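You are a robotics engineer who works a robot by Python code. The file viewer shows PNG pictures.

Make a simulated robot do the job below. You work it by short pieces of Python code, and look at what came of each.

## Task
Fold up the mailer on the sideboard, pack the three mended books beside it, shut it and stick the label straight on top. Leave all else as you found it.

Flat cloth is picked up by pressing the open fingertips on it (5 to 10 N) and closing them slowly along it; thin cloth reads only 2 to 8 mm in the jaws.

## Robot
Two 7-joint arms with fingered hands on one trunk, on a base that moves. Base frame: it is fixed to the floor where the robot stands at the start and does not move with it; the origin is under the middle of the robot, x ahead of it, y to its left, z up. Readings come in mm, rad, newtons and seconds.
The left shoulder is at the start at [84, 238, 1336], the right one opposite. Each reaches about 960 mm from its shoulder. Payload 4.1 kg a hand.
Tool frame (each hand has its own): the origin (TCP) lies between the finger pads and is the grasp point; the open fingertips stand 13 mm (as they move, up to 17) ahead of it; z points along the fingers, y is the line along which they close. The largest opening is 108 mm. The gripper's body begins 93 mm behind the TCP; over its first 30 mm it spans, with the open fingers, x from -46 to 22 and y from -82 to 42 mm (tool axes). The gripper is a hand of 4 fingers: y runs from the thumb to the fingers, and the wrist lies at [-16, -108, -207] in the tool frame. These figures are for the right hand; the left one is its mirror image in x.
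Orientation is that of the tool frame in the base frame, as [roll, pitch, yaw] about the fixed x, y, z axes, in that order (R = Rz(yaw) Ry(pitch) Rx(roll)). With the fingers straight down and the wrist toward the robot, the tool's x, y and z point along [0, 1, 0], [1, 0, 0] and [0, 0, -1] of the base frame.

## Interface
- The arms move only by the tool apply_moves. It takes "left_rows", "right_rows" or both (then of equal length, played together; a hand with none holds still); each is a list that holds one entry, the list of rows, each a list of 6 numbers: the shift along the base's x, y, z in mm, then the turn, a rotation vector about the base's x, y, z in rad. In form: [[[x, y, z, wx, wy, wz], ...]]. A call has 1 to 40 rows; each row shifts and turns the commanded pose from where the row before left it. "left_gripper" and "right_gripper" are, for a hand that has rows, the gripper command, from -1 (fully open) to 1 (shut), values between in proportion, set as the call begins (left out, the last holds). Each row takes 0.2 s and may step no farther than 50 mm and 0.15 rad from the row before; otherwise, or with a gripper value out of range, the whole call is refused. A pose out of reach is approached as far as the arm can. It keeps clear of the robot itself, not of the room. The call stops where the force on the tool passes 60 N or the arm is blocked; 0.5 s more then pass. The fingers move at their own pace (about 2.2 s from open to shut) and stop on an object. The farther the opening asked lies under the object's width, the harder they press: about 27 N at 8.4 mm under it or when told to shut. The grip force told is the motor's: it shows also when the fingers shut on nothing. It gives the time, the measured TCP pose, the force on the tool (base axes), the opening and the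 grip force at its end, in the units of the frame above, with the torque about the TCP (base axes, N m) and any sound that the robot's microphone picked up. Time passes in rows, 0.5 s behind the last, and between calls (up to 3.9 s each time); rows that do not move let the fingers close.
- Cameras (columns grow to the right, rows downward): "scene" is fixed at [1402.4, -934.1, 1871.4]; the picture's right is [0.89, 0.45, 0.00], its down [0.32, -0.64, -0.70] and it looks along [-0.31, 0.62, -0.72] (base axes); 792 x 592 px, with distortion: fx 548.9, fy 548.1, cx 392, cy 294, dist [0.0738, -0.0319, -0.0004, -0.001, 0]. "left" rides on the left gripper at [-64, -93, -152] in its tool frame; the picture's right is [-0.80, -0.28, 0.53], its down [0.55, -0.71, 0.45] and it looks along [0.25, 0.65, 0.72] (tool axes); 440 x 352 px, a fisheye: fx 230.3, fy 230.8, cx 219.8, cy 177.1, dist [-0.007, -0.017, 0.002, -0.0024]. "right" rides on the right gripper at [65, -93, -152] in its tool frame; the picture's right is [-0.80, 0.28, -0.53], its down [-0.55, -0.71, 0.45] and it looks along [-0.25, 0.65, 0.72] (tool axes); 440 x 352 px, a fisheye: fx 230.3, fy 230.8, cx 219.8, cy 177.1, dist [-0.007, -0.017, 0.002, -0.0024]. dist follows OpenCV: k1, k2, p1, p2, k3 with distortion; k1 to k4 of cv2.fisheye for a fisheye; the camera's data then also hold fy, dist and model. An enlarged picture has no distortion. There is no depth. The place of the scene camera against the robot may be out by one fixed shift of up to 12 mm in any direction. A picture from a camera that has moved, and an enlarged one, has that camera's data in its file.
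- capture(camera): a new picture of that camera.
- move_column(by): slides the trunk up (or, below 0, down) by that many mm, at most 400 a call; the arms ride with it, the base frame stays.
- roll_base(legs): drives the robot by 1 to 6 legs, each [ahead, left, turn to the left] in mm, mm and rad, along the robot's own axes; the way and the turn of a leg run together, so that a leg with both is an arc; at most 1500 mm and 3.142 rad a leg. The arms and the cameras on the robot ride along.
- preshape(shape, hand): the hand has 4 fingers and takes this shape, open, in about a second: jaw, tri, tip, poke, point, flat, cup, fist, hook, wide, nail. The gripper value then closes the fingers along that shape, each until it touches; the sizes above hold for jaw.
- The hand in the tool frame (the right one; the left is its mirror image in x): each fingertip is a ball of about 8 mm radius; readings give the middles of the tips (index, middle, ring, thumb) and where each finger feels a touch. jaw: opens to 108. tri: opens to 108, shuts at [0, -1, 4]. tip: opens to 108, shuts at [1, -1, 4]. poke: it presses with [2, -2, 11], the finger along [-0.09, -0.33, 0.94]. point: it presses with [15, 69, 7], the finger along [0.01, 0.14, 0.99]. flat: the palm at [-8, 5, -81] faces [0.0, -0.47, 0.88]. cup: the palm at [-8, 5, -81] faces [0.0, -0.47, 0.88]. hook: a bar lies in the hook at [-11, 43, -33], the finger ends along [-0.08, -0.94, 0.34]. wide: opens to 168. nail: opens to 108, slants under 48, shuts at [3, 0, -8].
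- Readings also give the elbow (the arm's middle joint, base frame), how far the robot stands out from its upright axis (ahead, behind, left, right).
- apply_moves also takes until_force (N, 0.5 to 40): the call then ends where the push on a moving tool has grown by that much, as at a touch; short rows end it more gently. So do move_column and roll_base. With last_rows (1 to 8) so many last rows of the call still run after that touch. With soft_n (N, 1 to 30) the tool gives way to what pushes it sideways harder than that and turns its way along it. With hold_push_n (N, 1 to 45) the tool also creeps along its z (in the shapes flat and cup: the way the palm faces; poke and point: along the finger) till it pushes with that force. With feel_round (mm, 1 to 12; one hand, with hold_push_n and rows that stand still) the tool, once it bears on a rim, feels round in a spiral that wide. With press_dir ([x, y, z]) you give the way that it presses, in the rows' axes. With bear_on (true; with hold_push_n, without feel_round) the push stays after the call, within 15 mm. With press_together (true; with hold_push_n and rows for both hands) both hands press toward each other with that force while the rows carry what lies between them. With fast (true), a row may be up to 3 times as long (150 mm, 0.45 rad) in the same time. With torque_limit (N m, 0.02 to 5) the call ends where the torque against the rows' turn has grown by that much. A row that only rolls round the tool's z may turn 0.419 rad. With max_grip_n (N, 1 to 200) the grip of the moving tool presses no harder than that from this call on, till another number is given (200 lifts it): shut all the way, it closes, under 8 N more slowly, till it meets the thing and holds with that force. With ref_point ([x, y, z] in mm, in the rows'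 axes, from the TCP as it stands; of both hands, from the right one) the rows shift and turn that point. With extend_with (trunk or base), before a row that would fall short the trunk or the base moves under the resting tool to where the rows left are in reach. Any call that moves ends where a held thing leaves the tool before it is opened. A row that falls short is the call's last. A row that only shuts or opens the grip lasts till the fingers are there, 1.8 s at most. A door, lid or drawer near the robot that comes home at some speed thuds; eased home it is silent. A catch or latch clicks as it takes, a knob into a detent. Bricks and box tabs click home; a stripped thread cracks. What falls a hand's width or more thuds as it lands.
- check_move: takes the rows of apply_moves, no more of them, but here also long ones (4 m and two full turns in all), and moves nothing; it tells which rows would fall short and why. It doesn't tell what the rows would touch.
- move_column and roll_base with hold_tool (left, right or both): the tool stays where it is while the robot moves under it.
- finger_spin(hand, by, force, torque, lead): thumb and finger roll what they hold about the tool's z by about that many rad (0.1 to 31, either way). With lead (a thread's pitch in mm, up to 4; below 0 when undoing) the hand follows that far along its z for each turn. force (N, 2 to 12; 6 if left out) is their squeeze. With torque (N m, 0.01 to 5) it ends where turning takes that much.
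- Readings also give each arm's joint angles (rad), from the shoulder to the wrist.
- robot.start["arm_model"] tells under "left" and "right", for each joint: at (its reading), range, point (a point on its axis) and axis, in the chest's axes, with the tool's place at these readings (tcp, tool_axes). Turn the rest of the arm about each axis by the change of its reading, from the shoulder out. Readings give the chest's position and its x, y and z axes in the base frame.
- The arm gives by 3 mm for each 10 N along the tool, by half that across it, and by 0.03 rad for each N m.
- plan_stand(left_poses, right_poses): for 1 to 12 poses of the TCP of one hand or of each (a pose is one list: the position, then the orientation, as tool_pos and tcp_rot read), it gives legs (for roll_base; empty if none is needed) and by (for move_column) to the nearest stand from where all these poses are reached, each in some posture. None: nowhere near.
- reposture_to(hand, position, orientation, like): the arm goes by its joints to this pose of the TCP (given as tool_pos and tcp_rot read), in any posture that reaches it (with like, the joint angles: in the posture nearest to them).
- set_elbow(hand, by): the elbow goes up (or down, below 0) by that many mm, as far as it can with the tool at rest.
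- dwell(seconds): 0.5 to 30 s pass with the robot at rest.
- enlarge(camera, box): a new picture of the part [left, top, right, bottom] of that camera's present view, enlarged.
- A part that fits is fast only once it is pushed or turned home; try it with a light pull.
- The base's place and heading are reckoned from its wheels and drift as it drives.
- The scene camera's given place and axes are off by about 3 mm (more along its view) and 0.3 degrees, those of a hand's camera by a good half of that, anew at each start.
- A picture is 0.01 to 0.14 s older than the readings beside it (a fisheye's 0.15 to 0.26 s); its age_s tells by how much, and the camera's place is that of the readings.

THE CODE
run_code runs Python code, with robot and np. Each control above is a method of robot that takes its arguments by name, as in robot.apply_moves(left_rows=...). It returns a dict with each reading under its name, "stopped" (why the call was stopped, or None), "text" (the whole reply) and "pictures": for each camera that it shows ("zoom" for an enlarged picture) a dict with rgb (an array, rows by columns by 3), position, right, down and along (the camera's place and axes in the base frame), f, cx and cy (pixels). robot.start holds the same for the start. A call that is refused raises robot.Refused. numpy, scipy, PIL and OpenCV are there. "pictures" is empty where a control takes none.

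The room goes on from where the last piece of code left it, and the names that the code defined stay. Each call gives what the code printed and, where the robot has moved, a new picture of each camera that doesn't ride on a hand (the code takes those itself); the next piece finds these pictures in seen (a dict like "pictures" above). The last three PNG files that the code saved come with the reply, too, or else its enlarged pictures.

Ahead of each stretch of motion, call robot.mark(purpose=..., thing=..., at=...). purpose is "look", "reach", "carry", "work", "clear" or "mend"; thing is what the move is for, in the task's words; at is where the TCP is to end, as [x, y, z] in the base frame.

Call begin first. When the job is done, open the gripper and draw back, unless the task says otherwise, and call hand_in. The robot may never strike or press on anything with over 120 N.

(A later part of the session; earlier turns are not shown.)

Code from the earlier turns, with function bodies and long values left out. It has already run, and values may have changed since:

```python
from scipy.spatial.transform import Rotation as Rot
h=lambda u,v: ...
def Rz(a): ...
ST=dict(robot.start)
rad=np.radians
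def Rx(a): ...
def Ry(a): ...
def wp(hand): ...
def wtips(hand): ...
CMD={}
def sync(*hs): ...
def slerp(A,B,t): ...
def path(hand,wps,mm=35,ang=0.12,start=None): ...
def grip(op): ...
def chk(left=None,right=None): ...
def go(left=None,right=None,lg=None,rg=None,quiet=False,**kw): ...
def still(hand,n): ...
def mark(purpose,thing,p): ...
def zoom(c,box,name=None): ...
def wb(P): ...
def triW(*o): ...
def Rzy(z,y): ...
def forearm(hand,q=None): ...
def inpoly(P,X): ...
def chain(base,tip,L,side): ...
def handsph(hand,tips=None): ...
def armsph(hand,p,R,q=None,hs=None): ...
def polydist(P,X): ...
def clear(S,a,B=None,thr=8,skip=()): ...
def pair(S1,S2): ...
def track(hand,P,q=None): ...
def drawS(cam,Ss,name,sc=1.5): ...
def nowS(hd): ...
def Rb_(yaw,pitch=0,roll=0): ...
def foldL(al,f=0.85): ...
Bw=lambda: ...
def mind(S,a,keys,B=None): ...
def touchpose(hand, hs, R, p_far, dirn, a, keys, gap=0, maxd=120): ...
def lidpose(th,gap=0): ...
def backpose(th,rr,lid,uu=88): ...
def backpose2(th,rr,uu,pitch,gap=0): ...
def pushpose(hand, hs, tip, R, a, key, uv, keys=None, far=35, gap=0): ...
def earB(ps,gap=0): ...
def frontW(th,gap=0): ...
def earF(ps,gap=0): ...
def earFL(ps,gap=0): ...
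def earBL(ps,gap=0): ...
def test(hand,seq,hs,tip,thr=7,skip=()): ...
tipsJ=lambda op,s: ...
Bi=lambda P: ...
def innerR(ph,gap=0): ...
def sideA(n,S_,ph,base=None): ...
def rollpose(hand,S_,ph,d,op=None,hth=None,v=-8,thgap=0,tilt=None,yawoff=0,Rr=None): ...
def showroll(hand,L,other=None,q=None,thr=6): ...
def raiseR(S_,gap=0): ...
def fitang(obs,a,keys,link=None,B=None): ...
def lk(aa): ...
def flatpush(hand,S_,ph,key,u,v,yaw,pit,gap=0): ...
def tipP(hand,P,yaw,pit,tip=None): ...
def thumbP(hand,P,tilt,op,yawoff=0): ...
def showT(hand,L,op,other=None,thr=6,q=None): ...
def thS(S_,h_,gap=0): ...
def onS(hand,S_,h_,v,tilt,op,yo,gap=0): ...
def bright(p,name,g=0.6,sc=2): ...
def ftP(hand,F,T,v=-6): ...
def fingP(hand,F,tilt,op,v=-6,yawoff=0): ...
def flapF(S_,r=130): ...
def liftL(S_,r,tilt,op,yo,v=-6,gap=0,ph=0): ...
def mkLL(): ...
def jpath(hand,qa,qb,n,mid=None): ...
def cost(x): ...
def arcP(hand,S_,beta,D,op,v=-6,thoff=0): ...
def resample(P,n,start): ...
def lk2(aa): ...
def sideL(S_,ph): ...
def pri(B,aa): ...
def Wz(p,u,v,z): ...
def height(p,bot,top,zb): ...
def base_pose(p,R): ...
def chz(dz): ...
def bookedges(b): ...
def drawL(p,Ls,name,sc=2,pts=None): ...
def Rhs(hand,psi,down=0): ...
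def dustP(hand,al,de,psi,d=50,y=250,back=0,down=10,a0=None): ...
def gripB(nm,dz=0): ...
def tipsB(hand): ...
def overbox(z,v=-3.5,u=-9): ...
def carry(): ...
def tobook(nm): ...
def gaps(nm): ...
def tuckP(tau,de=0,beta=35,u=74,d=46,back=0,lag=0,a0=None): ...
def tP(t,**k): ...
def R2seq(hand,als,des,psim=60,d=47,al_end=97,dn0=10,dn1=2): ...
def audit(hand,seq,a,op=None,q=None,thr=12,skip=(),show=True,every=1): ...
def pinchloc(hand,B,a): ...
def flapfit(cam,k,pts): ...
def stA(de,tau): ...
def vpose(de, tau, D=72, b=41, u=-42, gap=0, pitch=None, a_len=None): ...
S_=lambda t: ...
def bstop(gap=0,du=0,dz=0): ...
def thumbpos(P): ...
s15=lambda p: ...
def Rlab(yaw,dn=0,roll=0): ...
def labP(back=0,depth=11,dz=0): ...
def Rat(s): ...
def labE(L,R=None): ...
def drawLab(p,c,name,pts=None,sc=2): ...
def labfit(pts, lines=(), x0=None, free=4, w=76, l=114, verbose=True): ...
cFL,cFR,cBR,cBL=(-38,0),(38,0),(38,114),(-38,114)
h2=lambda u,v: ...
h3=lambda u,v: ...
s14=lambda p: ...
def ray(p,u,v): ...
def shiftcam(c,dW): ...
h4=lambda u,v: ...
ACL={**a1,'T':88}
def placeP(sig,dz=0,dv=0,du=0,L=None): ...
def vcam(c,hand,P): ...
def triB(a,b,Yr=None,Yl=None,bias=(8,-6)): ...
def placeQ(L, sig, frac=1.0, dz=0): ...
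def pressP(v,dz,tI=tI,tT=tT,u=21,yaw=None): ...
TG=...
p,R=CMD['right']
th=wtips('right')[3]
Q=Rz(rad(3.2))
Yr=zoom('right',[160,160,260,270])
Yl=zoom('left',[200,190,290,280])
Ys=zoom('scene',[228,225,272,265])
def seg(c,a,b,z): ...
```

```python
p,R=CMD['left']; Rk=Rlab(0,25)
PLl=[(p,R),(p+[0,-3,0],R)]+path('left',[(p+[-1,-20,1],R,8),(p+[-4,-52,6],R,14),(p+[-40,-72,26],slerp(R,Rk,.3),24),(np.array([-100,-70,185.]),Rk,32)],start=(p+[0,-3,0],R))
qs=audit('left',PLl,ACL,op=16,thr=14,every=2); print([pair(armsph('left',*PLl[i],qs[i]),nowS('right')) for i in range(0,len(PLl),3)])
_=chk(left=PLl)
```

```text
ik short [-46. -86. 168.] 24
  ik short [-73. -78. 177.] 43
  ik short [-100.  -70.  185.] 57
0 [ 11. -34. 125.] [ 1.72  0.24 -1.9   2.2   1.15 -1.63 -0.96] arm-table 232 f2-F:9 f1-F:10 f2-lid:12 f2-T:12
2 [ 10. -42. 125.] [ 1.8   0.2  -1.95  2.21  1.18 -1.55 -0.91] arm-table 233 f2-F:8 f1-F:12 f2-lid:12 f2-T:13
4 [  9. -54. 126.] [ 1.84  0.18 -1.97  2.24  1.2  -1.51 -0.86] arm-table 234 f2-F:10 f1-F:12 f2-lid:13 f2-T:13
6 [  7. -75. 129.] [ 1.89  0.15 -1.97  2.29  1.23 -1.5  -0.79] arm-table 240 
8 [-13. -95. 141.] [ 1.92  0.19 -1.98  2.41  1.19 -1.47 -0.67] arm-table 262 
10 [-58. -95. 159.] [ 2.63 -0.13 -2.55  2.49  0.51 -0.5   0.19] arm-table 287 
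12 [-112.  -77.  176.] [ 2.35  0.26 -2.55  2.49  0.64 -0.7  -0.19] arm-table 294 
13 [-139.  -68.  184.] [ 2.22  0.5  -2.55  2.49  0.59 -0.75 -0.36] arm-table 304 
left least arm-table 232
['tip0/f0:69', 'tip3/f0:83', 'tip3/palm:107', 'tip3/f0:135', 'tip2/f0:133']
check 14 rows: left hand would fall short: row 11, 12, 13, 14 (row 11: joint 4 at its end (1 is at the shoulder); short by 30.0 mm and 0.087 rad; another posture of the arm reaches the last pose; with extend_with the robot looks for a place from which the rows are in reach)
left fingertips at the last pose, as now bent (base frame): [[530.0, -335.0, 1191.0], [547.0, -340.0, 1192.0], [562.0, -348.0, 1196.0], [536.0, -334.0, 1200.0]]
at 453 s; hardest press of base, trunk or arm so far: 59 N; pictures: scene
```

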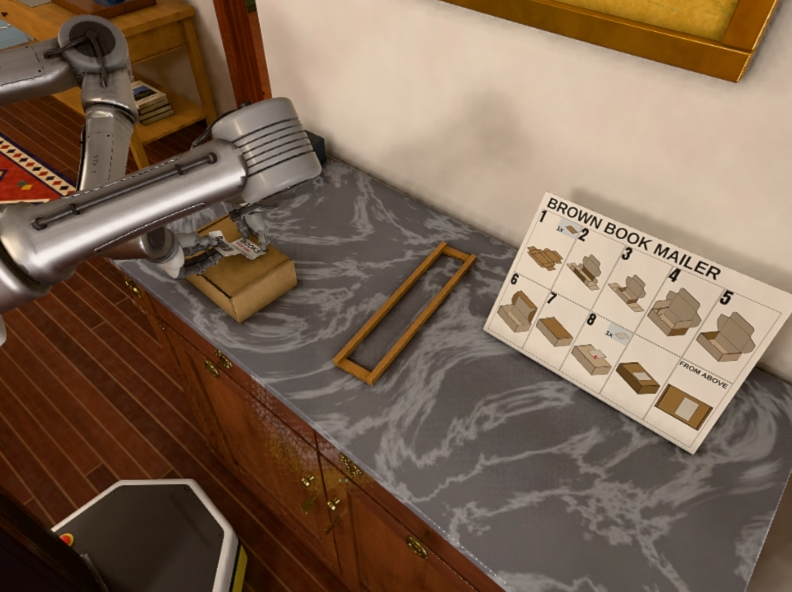

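```python
mark('clear','label',PLl[7][0])
r=go(left=PLl[:8],lg=grip(16))
Yr=zoom('right',[60,90,290,320]); drawLab(Yr,TG,'a.png',tipsB('right'))
Yl=zoom('left',[150,120,350,320]); bright(Yl,'b.png',1.0,2)
Ys=zoom('scene',[185,200,295,300]); bright(Ys,'c.png',1.1,1.4)
print([l for l in r['text'].split('\n') if 'right_contact' in l or 'press' in l])
```

```text
t 456.6 stopped: None ['left_touch: [[-10.8, 9.0, 5.9], -, -, -]', 'right_still pressing with: 6', 'right_touch: [-, -, -, [1.5, -31.3, 11.9]]', "left joints allow a turn about the tool's z of: [1.222, -4.712]", 'hardest press of base, trunk or arm so far: 59 N']
  L [ 46.5 -82.7 131.1] ypr [174.6 -65.4 -25.5] err [ 1.6 -0.1 -0.3] F [ 0.4  0.  -0.1] open 16.7 g 0.0 q [ 1.72  0.19 -1.86  2.33  1.19 -1.72 -0.81] elb [-117.  -60.  461.]
['right_contact_force: [-0.3, 0.8, 5.8]', 'right_still pressing with: 6', 'hardest press of base, trunk or arm so far: 59 N']
at 457 s; hardest press of base, trunk or arm so far: 59 N; pictures: scene, a.png, b.png, c.png
```

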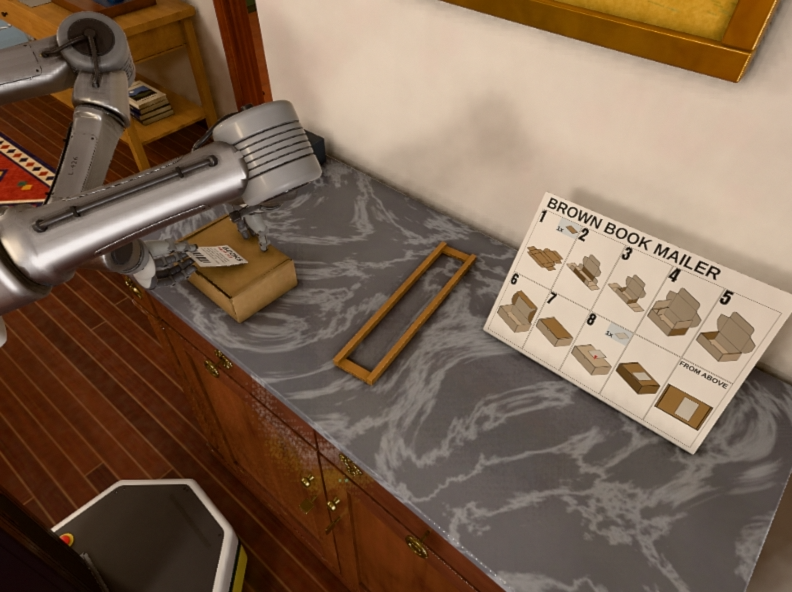

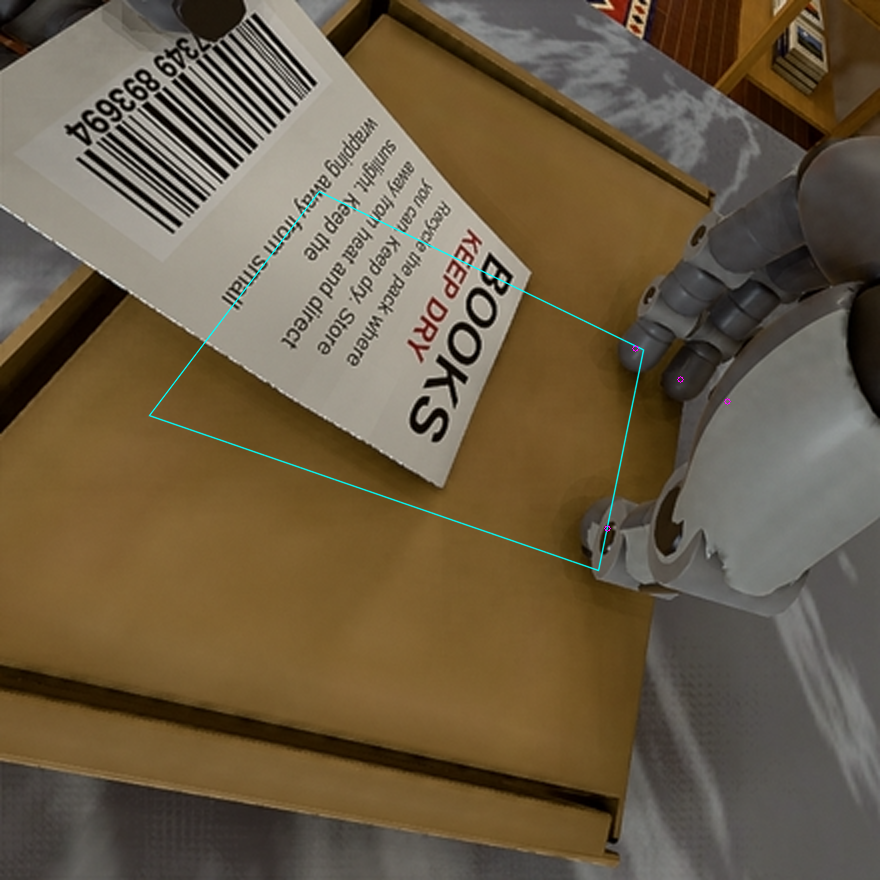

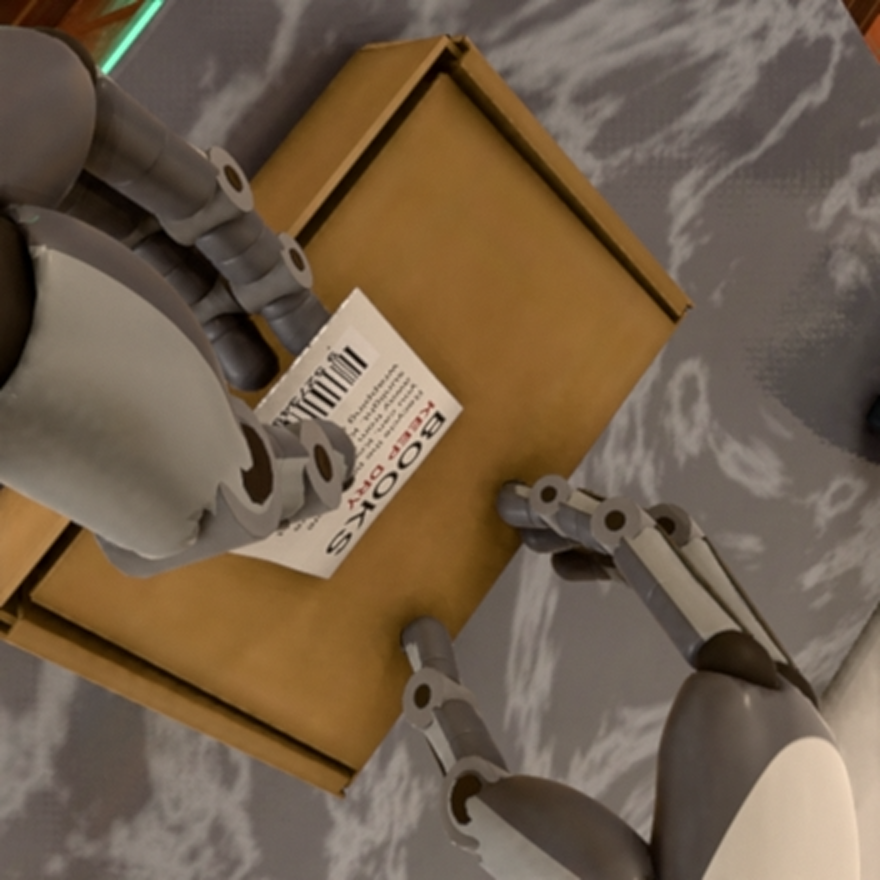

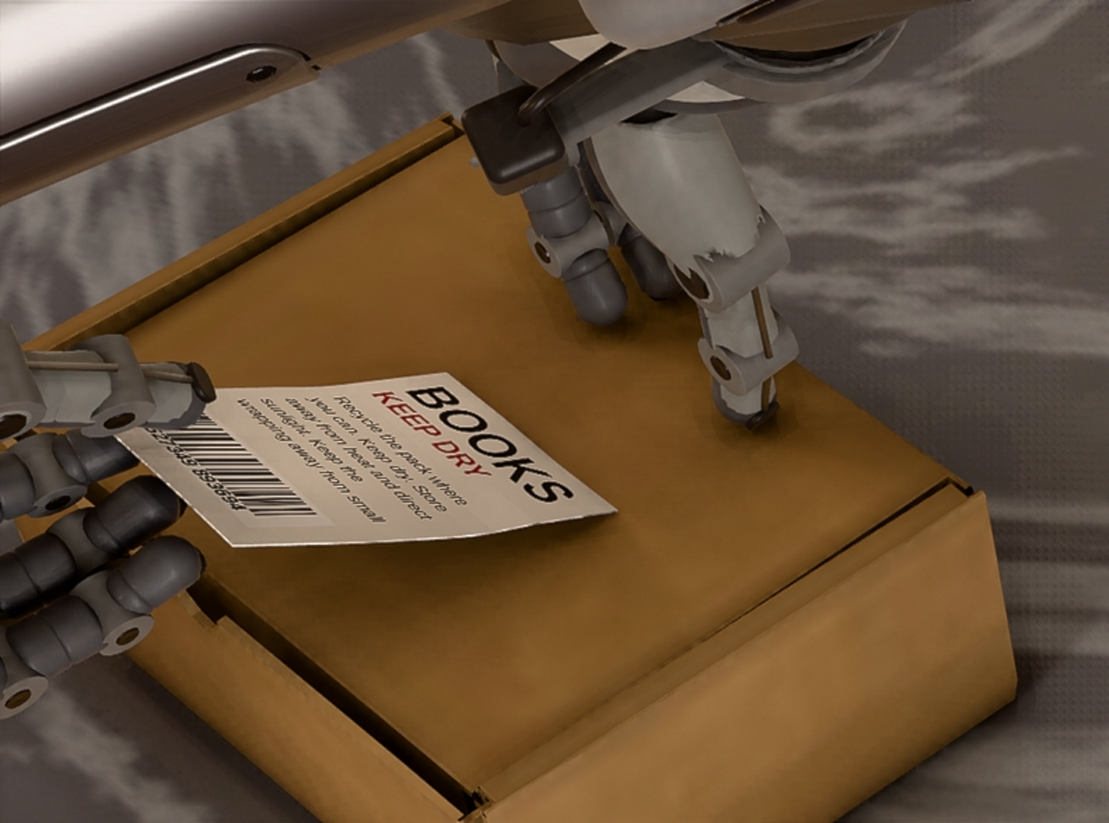

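```python
Yr=zoom('right',[30,60,230,260]); bright(Yr,'a.png',1.0,2)
Yl=zoom('left',[175,165,285,275]); bright(Yl,'b.png',1.0,2)
Ys=zoom('scene',[170,228,250,288]); bright(Ys,'c.png',1.2,1.4)
print(ST['left_fingertips'],Bi(wtips('left')).round(1))
```

```text
[[-8.0, 14.8, 4.9], [10.0, 16.1, 4.6], [27.9, 16.0, 0.1], [0.4, -16.9, 3.2]] [[ -7.2 -85.7 120.1]
 [  8.4 -88.5 111.4]
 [ 24.8 -94.6 105.4]
 [ 14.4 -76.6 143.1]]
at 457 s; hardest press of base, trunk or arm so far: 59 N; pictures: a.png, b.png, c.png
```

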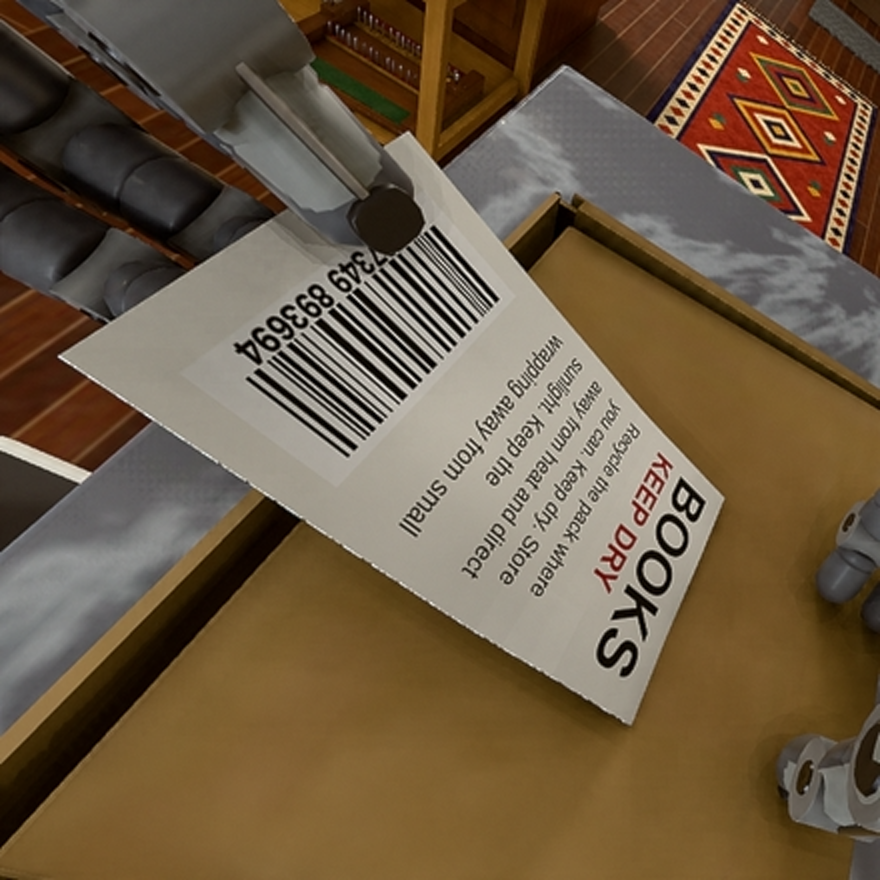

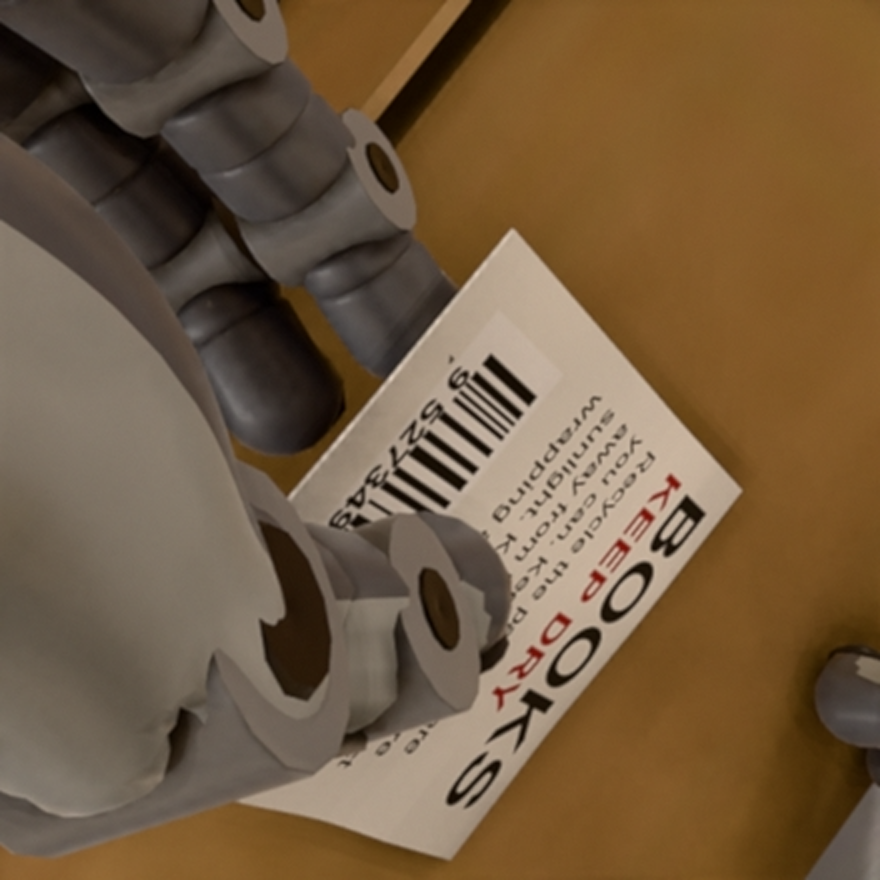

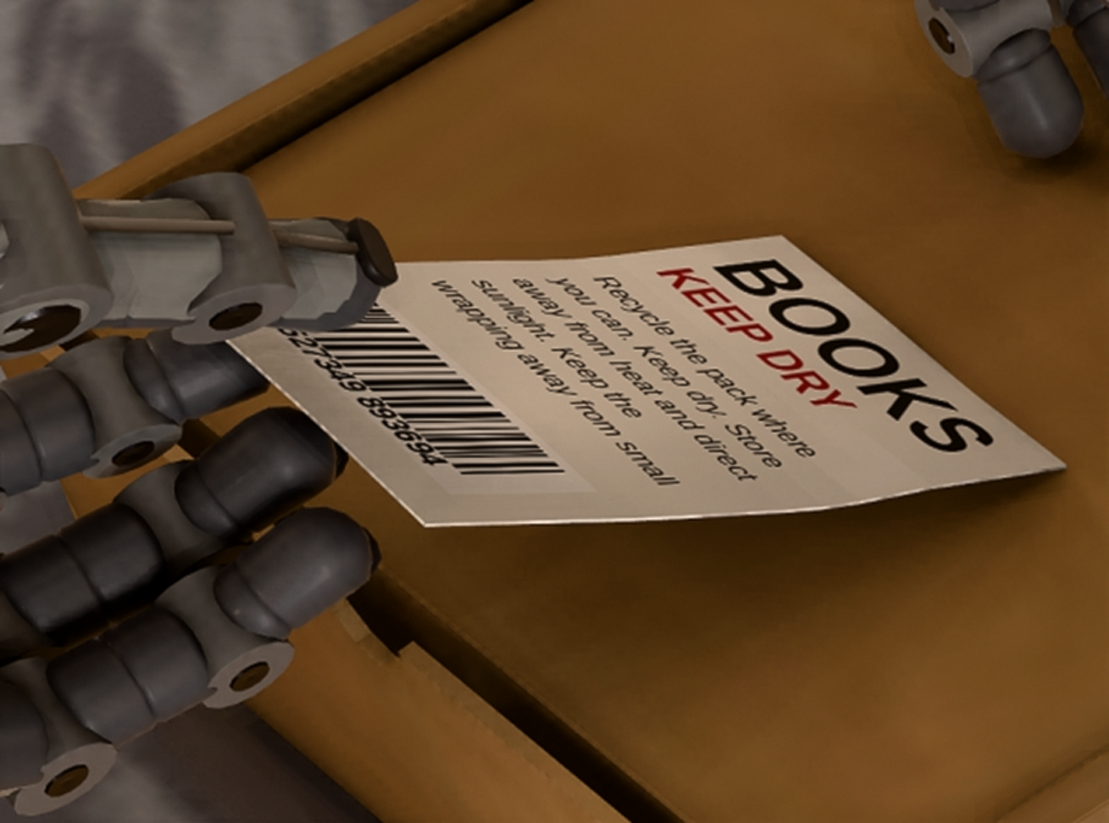

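```python
bl=(12,-9)
M={}
for k,a,b in (('BL',(724,498),(742,490)),('BR',(632,726),(449,860)),('FL',(409,131),(512,229))):
    M[k],e=triB(a,b,Yr,Yl,bias=bl); print(k,M[k],e)
Ysc=shiftcam(Ys,[0,0,0])
for k,a,b in (('FR',(58,356),(425,527)),('BR',(632,726),(1068,468)),('BL',(724,498),(782,236))):
    X,e=triW((Yr,*h(*a)),(Ysc,*s14(b))); print(k,'r+scene',Bi(X).round(1),e)
x=labfit([(Yr,*h(724,498),cBL),(Yr,*h(632,726),cBR),(Yr,*h(409,131),cFL),(Yr,*h(58,356),cFR),(Yl,*h(742+12,490-9),cBL),(Yl,*h(449+12,860-9),cBR),(Yl,*h(512+12,229-9),cFL)],x0=[58,-80,130,2,-30,0],free=6)
RL_=Rz(rad(x[3]))@Rx(rad(x[4]))@Ry(rad(x[5])); print(((wtips('left')-x[:3])@RL_).round(1)); print([Bi(x[:3]+RL_@[*c,0]).round(1) for c in(cFL,cFR,cBR,cBL)])
```

```text
BL [-23.1  11.6  73.3] [0.6, 0.6]
BR [53.3 10.6 71.6] [0.8, 0.8]
FL [-23.1 -87.8 130.9] [1.5, 1.5]
FR r+scene [ 52.7 -89.3 127.7] [0.7, 0.7]
BR r+scene [52.7 10.8 72.1] [0.3, 0.3]
BL r+scene [-25.1  12.2  72. ] [0.3, 0.3]
[ 54.6 -84.8 130.7   1.5 -30.1   1.3] res [-0.7  0.1 -1.1 -0.1 -1.4  0.7  0.3  0.   0.6  0.4  0.9  0.   1.9  0. ]
[[-21.8   7.   -8.2]
 [ -6.    9.  -16.7]
 [ 10.6   6.8 -24.5]
 [ -0.8   3.4  16.8]]
[array([-23.2, -87.4, 131. ]), array([ 52.8, -88.6, 129.5]), array([53.2, 10.1, 72.4]), array([-22.8,  11.3,  73.9])]
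at 457 s; hardest press of base, trunk or arm so far: 59 N; pictures: none, as the robot has not moved
```

```python
tI=np.array([8.9,29.4,12.8]); tT=np.array([-1.0,-31.0,13.2])
def pressP(v,dz,tI=tI,tT=tT,u=21):
    d=tI-tT; R=Rb_(90-np.degrees(np.arctan2(d[0],d[1])),0); a=R@d; ax=np.cross(a,[0,0,1]); ax/=np.linalg.norm(ax)
    R=Rot.from_rotvec(-ax*np.arcsin(a[2]/np.linalg.norm(a))).as_matrix()@R
    return (wb([u,v,73.0-(77.3-v)*4/150+dz])-R@(tI+tT)/2,R)
sync('right'); p,R=CMD['right']; Hp=pressP(42,30)
PRr=[(p+[0,0,5],R),(p+[0,-1,14],R),(p+[0,-5,23],slerp(R,Hp[1],.6)),Hp,Hp,Hp]
pl_,Rl_=CMD['left']; dl=Bw()[:3,:3]@np.array([6,49,-1.])
PLl=[(pl_+dl*f,Rl_) for f in (0,0.08,0.2,0.35,0.5,0.6)]
qs=audit('left',PLl+[(pl_+dl,Rl_)],ACL,thr=14,every=3)
c=chk(left=PLl,right=PRr)
if 'every row is in reach' in c['text']:
    mark('mend','label',pl_+dl)
    r=go(left=PLl,right=PRr)
    Yr=zoom('right',[60,90,260,290]); drawLab(Yr,TG,'a.png',tipsB('right'))
    Yl=zoom('left',[175,165,285,275]); bright(Yl,'b.png',1.0,2)
```

```text
0 [  5. -86. 131.] [ 1.79  0.17 -1.91  2.32  1.21 -1.62 -0.79] arm-table 244 
3 [  7. -68. 131.] [ 1.88  0.16 -1.97  2.28  1.23 -1.49 -0.8 ] arm-table 240 
6 [ 11. -37. 130.] [ 1.89  0.19 -2.    2.21  1.21 -1.45 -0.89] arm-table 236 
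left least arm-table 236
check 6 rows: every row is in reach
left fingertips at the last pose, as now bent (base frame): [[668.0, -367.0, 1131.0], [682.0, -375.0, 1123.0], [696.0, -385.0, 1117.0], [691.0, -365.0, 1155.0]]
right fingertips at the last pose, as now bent (base frame): [[693.0, -271.0, 1120.0], [701.0, -254.0, 1120.0], [709.0, -239.0, 1124.0], [749.0, -287.0, 1123.0]]
t 458.7 stopped: None ['left_touch: [[-12.8, 8.8, 5.3], -, -, -]', "left joints allow a turn about the tool's z of: [1.222, -4.712]", "right joints allow a turn about the tool's z of: [0.0, -3.142]", 'hardest press of base, trunk or arm so far: 59 N']
  L [ 49.5 -54.3 128. ] ypr [174.4 -65.2 -25.6] err [ 1.9 -1.2 -2.8] F [ 0.5 -0.6 -0.1] open 16.7 g 0.1 q [ 1.72  0.22 -1.87  2.27  1.17 -1.68 -0.89] elb [-125.  -58.  464.]
  R [ 55.9  50.1 112.7] ypr [82.5  0.   0.1] err [-0.5  0.8 -2.9] F [ 0.7  0.1 -0.5] open 42.0 g 0.1 q [ 1.8   0.77 -2.08  1.97  1.73 -0.18 -0.09] elb [388. -86. 548.]
at 459 s; hardest press of base, trunk or arm so far: 59 N; pictures: scene, a.png, b.png
```

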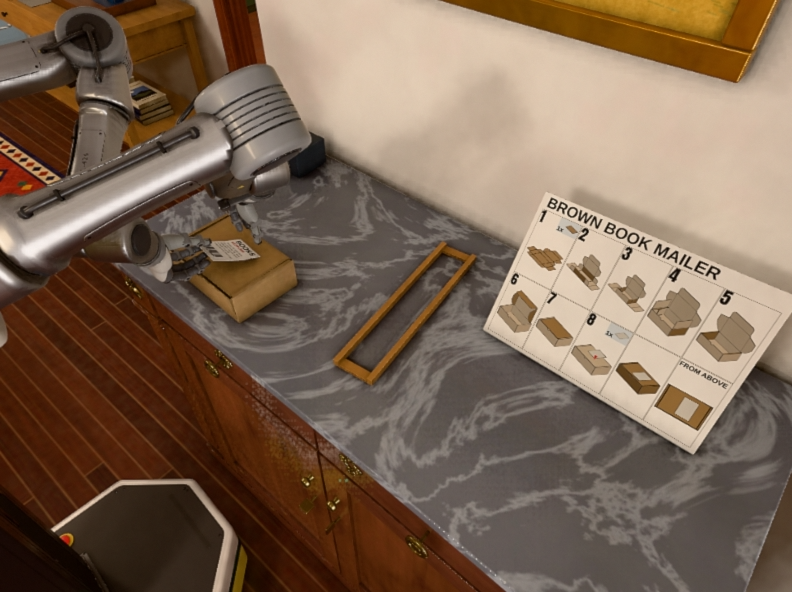

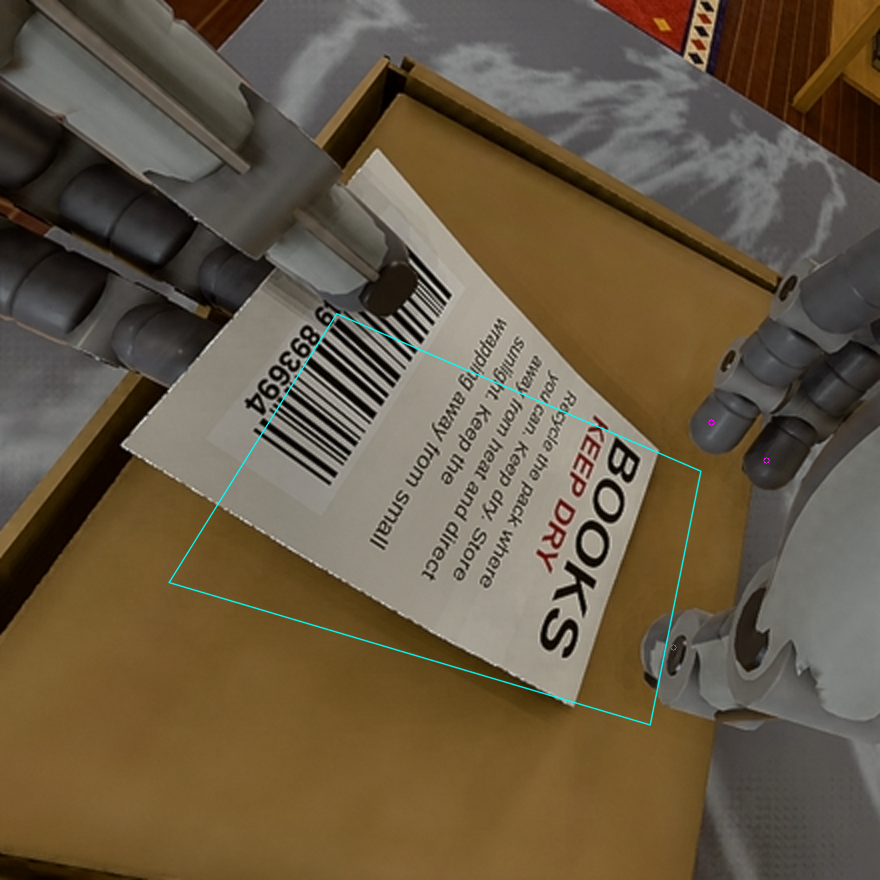

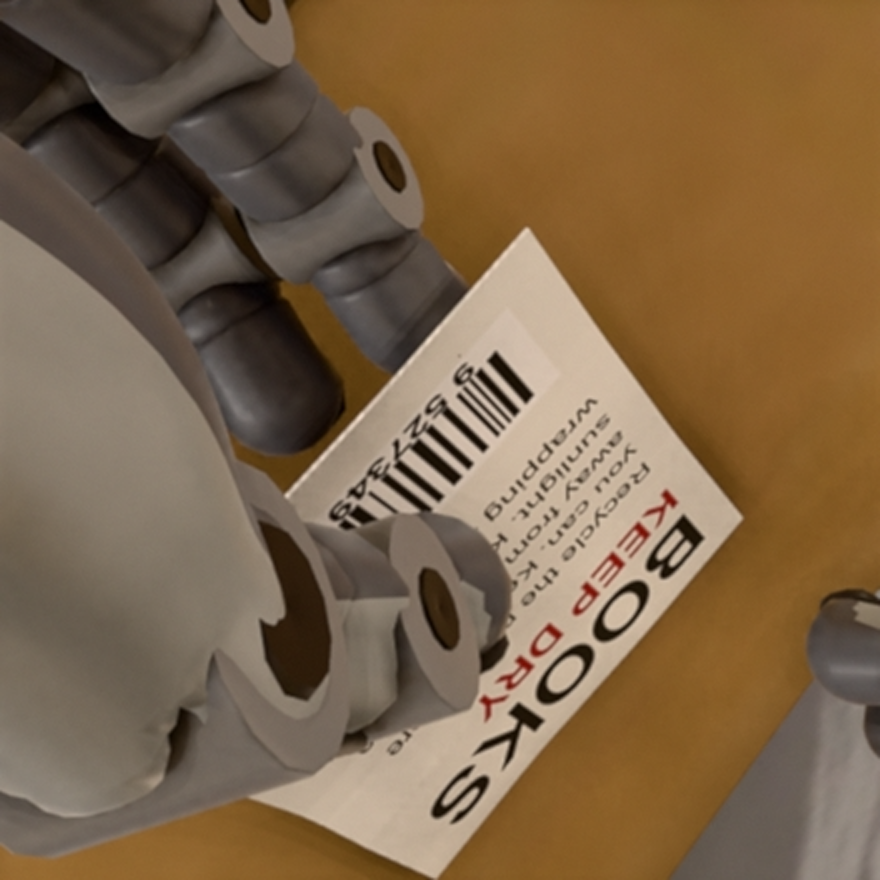

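```python
def labmeas(r4,l3,bl=(12,-9),x0=[58,-55,128,2,-30,0]):
    pts=[(Yr,*h(*q),c) for q,c in zip(r4,(cBL,cBR,cFL,cFR)) if q]+[(Yl,*h(q[0]+bl[0],q[1]+bl[1]),c) for q,c in zip(l3,(cBL,cBR,cFL)) if q]
    x=labfit(pts,x0=x0,free=6); RL_=Rz(rad(x[3]))@Rx(rad(x[4]))@Ry(rad(x[5]))
    C=[Bi(x[:3]+RL_@[*c,0]).round(1) for c in(cFL,cFR,cBR,cBL)]; print('FL FR BR BL',C,'yaw vs box',round(x[3]-1.77,1),'far edge',np.degrees(np.arctan2(*(C[2]-C[3])[[1,0]])).round(1))
    print('index in label',((wtips('left')-x[:3])@RL_)[0].round(1),'in box',Bi(wtips('left'))[0].round(1)); return C
C=labmeas([(659,452),(574,706),(377,149),(122,447)],[(743,518),(438,879),(527,227)])
```

```text
[ 55.6 -57.5 127.2  -1.3 -28.5   1.6] res [-1.9 -0.2 -1.7 -0.3 -1.5  1.6  0.5 -0.1  1.5  0.9  1.1  0.4  1.9 -0. ]
FL FR BR BL [array([-21.2, -58.3, 127.7]), array([ 54.6, -63.3, 125.8]), array([59.9, 36.7, 71.3]), array([-15.9,  41.7,  73.2])] yaw vs box -3.0 far edge -3.8
index in label [-21.    6.7  -7.8] in box [ -4.4 -57.2 117.2]
at 459 s; hardest press of base, trunk or arm so far: 59 N; pictures: none, as the robot has not moved
```

```python
pl_,Rl_=CMD['left']; dl=Bw()[:3,:3]@np.array([9.5,22,0.])
Q=Rz(rad(2.0)); ix=wtips('left')[0]
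PLl=[(ix+dl*f+slerp(np.eye(3),Q,f)@(pl_-ix),slerp(np.eye(3),Q,f)@Rl_) for f in (0.2,0.45,0.7,0.9,1)]
r=go(left=PLl)
Yr=zoom('right',[60,90,260,290]); drawLab(Yr,TG,'a.png',tipsB('right'))
Yl=zoom('left',[175,165,285,275]); bright(Yl,'b.png',1.0,2)
```

```text
t 460.0 stopped: None ['left_touch: [[-10.4, 10.1, 5.6], -, -, -]', "left joints allow a turn about the tool's z of: [1.396, -4.538]", 'hardest press of base, trunk or arm so far: 59 N']
  L [ 59.2 -31.7 129.2] ypr [176.5 -65.1 -25.7] err [ 2.9 -1.3 -1.6] F [-0.7 -0.1 -0.9] open 18.4 g 0.1 q [ 1.72  0.22 -1.86  2.18  1.19 -1.66 -0.94] elb [-125.  -56.  466.]
at 460 s; hardest press of base, trunk or arm so far: 59 N; pictures: scene, a.png, b.png
```

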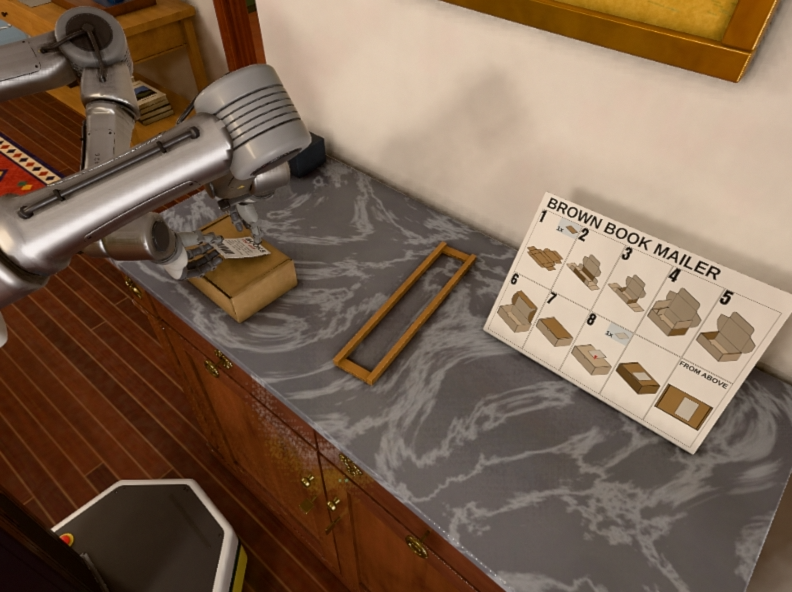

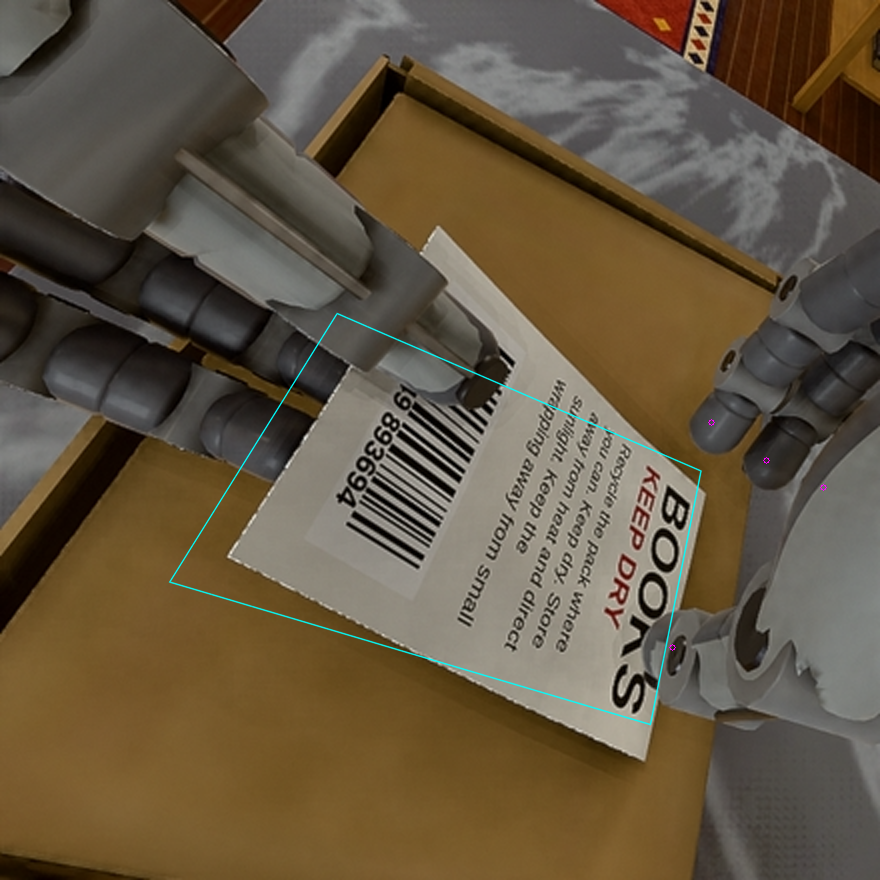

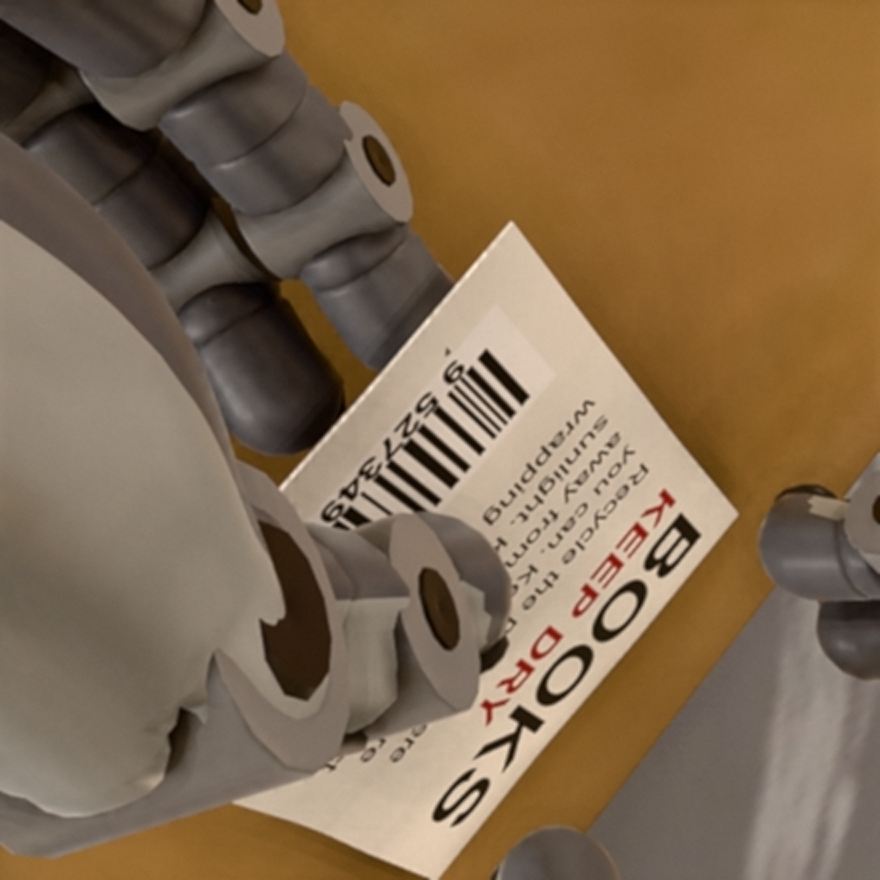

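```python
C=labmeas([(706,494),(644,760),(439,226),(228,556)],[(738,514),(438,884),(511,221)],x0=[65,-35,128,2,-30,0])
print('far edge on lid plane from R',seg(Yr,(706,494),(644,760),73.3))
print('lid back edge R',seg(Yr,(745,500),(694,878),73.3),' lid left edge',seg(Yr,(403,93),(776,292),72))
print('L far',seg(Yl,(738,514),(438,884),73.3),'lid',seg(Yl,(778,588),(590,832),73.3))
```

```text
[ 66.1 -37.6 128.    0.8 -28.1   1. ] res [-1.5 -0.3 -0.9 -0.4 -1.3  0.9  0.7  0.4  1.2  1.1  0.1  0.5  1.6 -0.6]
FL FR BR BL [array([-10.2, -40.3, 128.1]), array([ 65.8, -42.1, 126.9]), array([67.4, 58.4, 73.2]), array([-8.5, 60.2, 74.3])] yaw vs box -0.9 far edge -1.4
index in label [-21.4   8.1  -7. ] in box [  6.4 -36.9 117.8]
far edge on lid plane from R (array([-9.8, 62.6]), array([67.5, 59.5]), -2.3)
lid back edge R (array([-13.6,  76.9]), array([89.3, 78.9]), 1.1)  lid left edge (array([-102.1,  -72.3]), array([-108. ,   77.1]), 92.2)
L far (array([-6.3, 58.8]), array([69.4, 57.5]), -1.0) lid (array([-1.8, 75.4]), array([48.8, 75.7]), 0.4)
at 460 s; hardest press of base, trunk or arm so far: 59 N; pictures: none, as the robot has not moved
```

```python
from scipy.ndimage import map_coordinates,gaussian_filter
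def edgefit(c,a,b,z,w=5,n=30,ch=2,t0=0.05,t1=0.95):
    im=gaussian_filter(np.asarray(c['rgb']).astype(float),(0.6,0.6,0)); G=im[...,ch] if ch<3 else im[...,0]-im[...,2]
    a=np.array(h(*a)); b=np.array(h(*b)); d=(b-a)/np.linalg.norm(b-a); nn=np.array([-d[1],d[0]]); P=[]
    for t in np.linspace(t0,t1,n):
        s=np.arange(-w,w+.01,.25); q=a+(b-a)*t+s[:,None]*nn; v=map_coordinates(G,[q[:,1],q[:,0]],order=1,mode='nearest'); g=np.abs(np.gradient(v)); i=g.argmax()
        m=slice(max(i-4,0),i+5); s0=(s[m]*g[m]).sum()/g[m].sum(); P.append(Bi(Wz(c,*(a+(b-a)*t+s0*nn),z))[:2])
    P=np.array(P)
    for _ in range(2):
        c0=P.mean(0); u_=np.linalg.svd(P-c0)[2][0]; u_*=np.sign(u_@(P[-1]-P[0])); res=(P-c0)@[-u_[1],u_[0]]; P=P[np.abs(res)<=max(2*res.std(),0.1)]
    return c0.round(1),round(float(np.degrees(np.arctan2(u_[1],u_[0]))),2),round(float(res.std()),2),len(P)
print('R far a',edgefit(Yr,(706,494),(680,605),73.5),'b',edgefit(Yr,(656,708),(644,760),73.5,n=10))
print('R lid a',edgefit(Yr,(745,500),(738,570),73,ch=3,n=15),'b',edgefit(Yr,(714,725),(694,878),73,ch=3))
print('L far',edgefit(Yl,(738,514),(445,876),73.5),'lid',edgefit(Yl,(778,588),(590,832),73,ch=3))
Ys=zoom('scene',[200,205,300,300]); bright(Ys,'c.png',1.2,1.4)
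```

```text
R far a (array([ 8.7, 61.7]), -1.81, 0.06, 28) b (array([61.1, 59.7]), -1.43, 0.04, 9)
R lid a (array([-2.2, 78.6]), 0.12, 0.08, 13) b (array([72.8, 78.4]), 0.02, 0.1, 29)
L far (array([31.2, 57.6]), -2.03, 0.13, 30) lid (array([23.7, 75. ]), 0.56, 0.04, 30)
at 460 s; hardest press of base, trunk or arm so far: 59 N; pictures: c.png
```

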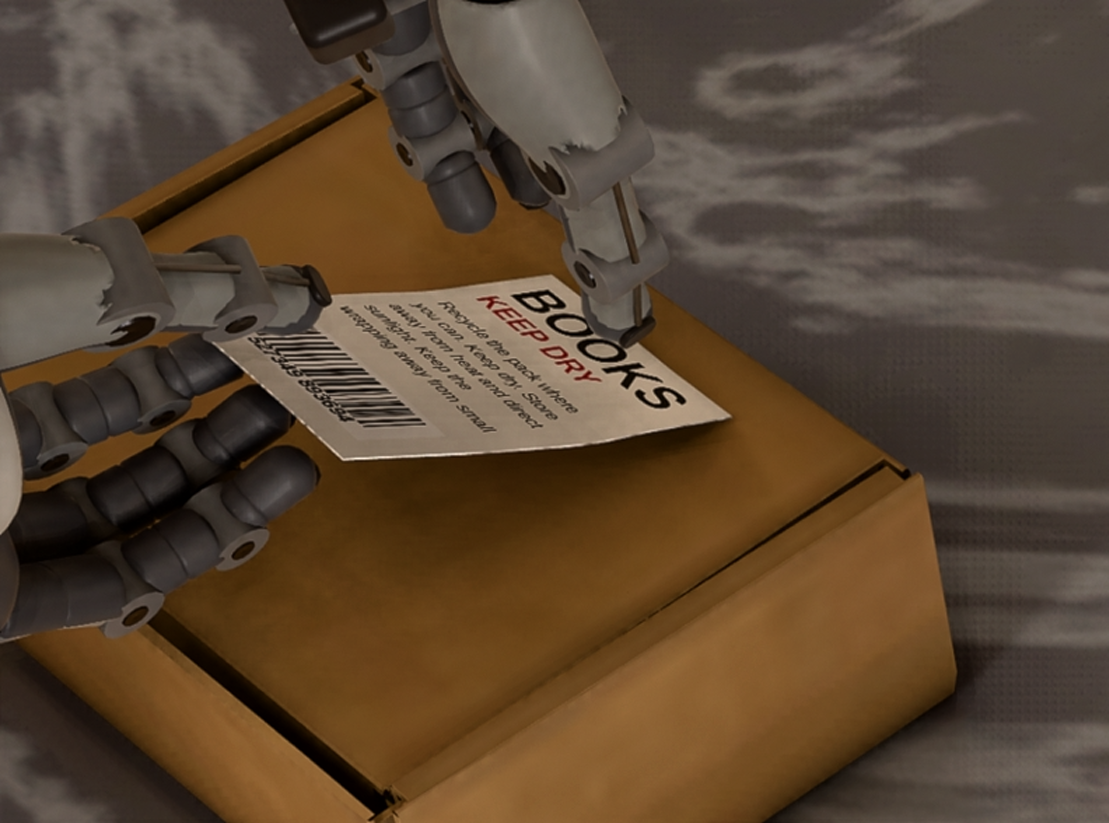

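```python
pl_,Rl_=CMD['left']; dl=Bw()[:3,:3]@np.array([-3.2,0.5,0.])
Q=Rz(rad(2.6)); ix=wtips('left')[0]
PLl=[(ix+dl*f+slerp(np.eye(3),Q,f)@(pl_-ix),slerp(np.eye(3),Q,f)@Rl_) for f in (0.35,0.7,1)]
eR=CMD['right'][0]-wp('right')[0]; Hp=pressP(41,22,u=22)
p,R=CMD['right']; PRr=[(p+(Hp[0]+eR-p)*f,R) for f in (0.35,0.7,1)]
r=go(left=PLl,right=PRr)
Yr=zoom('right',[60,90,260,290]); drawLab(Yr,TG,'a.png',tipsB('right'))
Yl=zoom('left',[175,175,295,295]); bright(Yl,'b.png',1.0,2)
```

```text
t 461.6 stopped: None ['left_touch: [[-11.8, 10.1, 5.1], -, -, -]', "left joints allow a turn about the tool's z of: [1.396, -4.538]", "right joints allow a turn about the tool's z of: [0.0, -3.142]", 'hardest press of base, trunk or arm so far: 59 N']
  L [ 55.1 -29.6 129.8] ypr [179.2 -65.5 -25.3] err [ 2.2 -0.2 -1. ] F [-0.6 -0.   0. ] open 18.4 g 0.1 q [ 1.72  0.22 -1.85  2.17  1.21 -1.67 -0.92] elb [-126.  -57.  465.]
  R [ 57.8  48.9 107.4] ypr [82.5 -0.3 -0.1] err [-0.1  1.2 -3. ] F [-0.   1.   1.3] open 42.0 g 0.1 q [ 1.82  0.75 -2.13  1.98  1.68 -0.14 -0.04] elb [381. -86. 551.]
at 462 s; hardest press of base, trunk or arm so far: 59 N; pictures: scene, a.png, b.png
```

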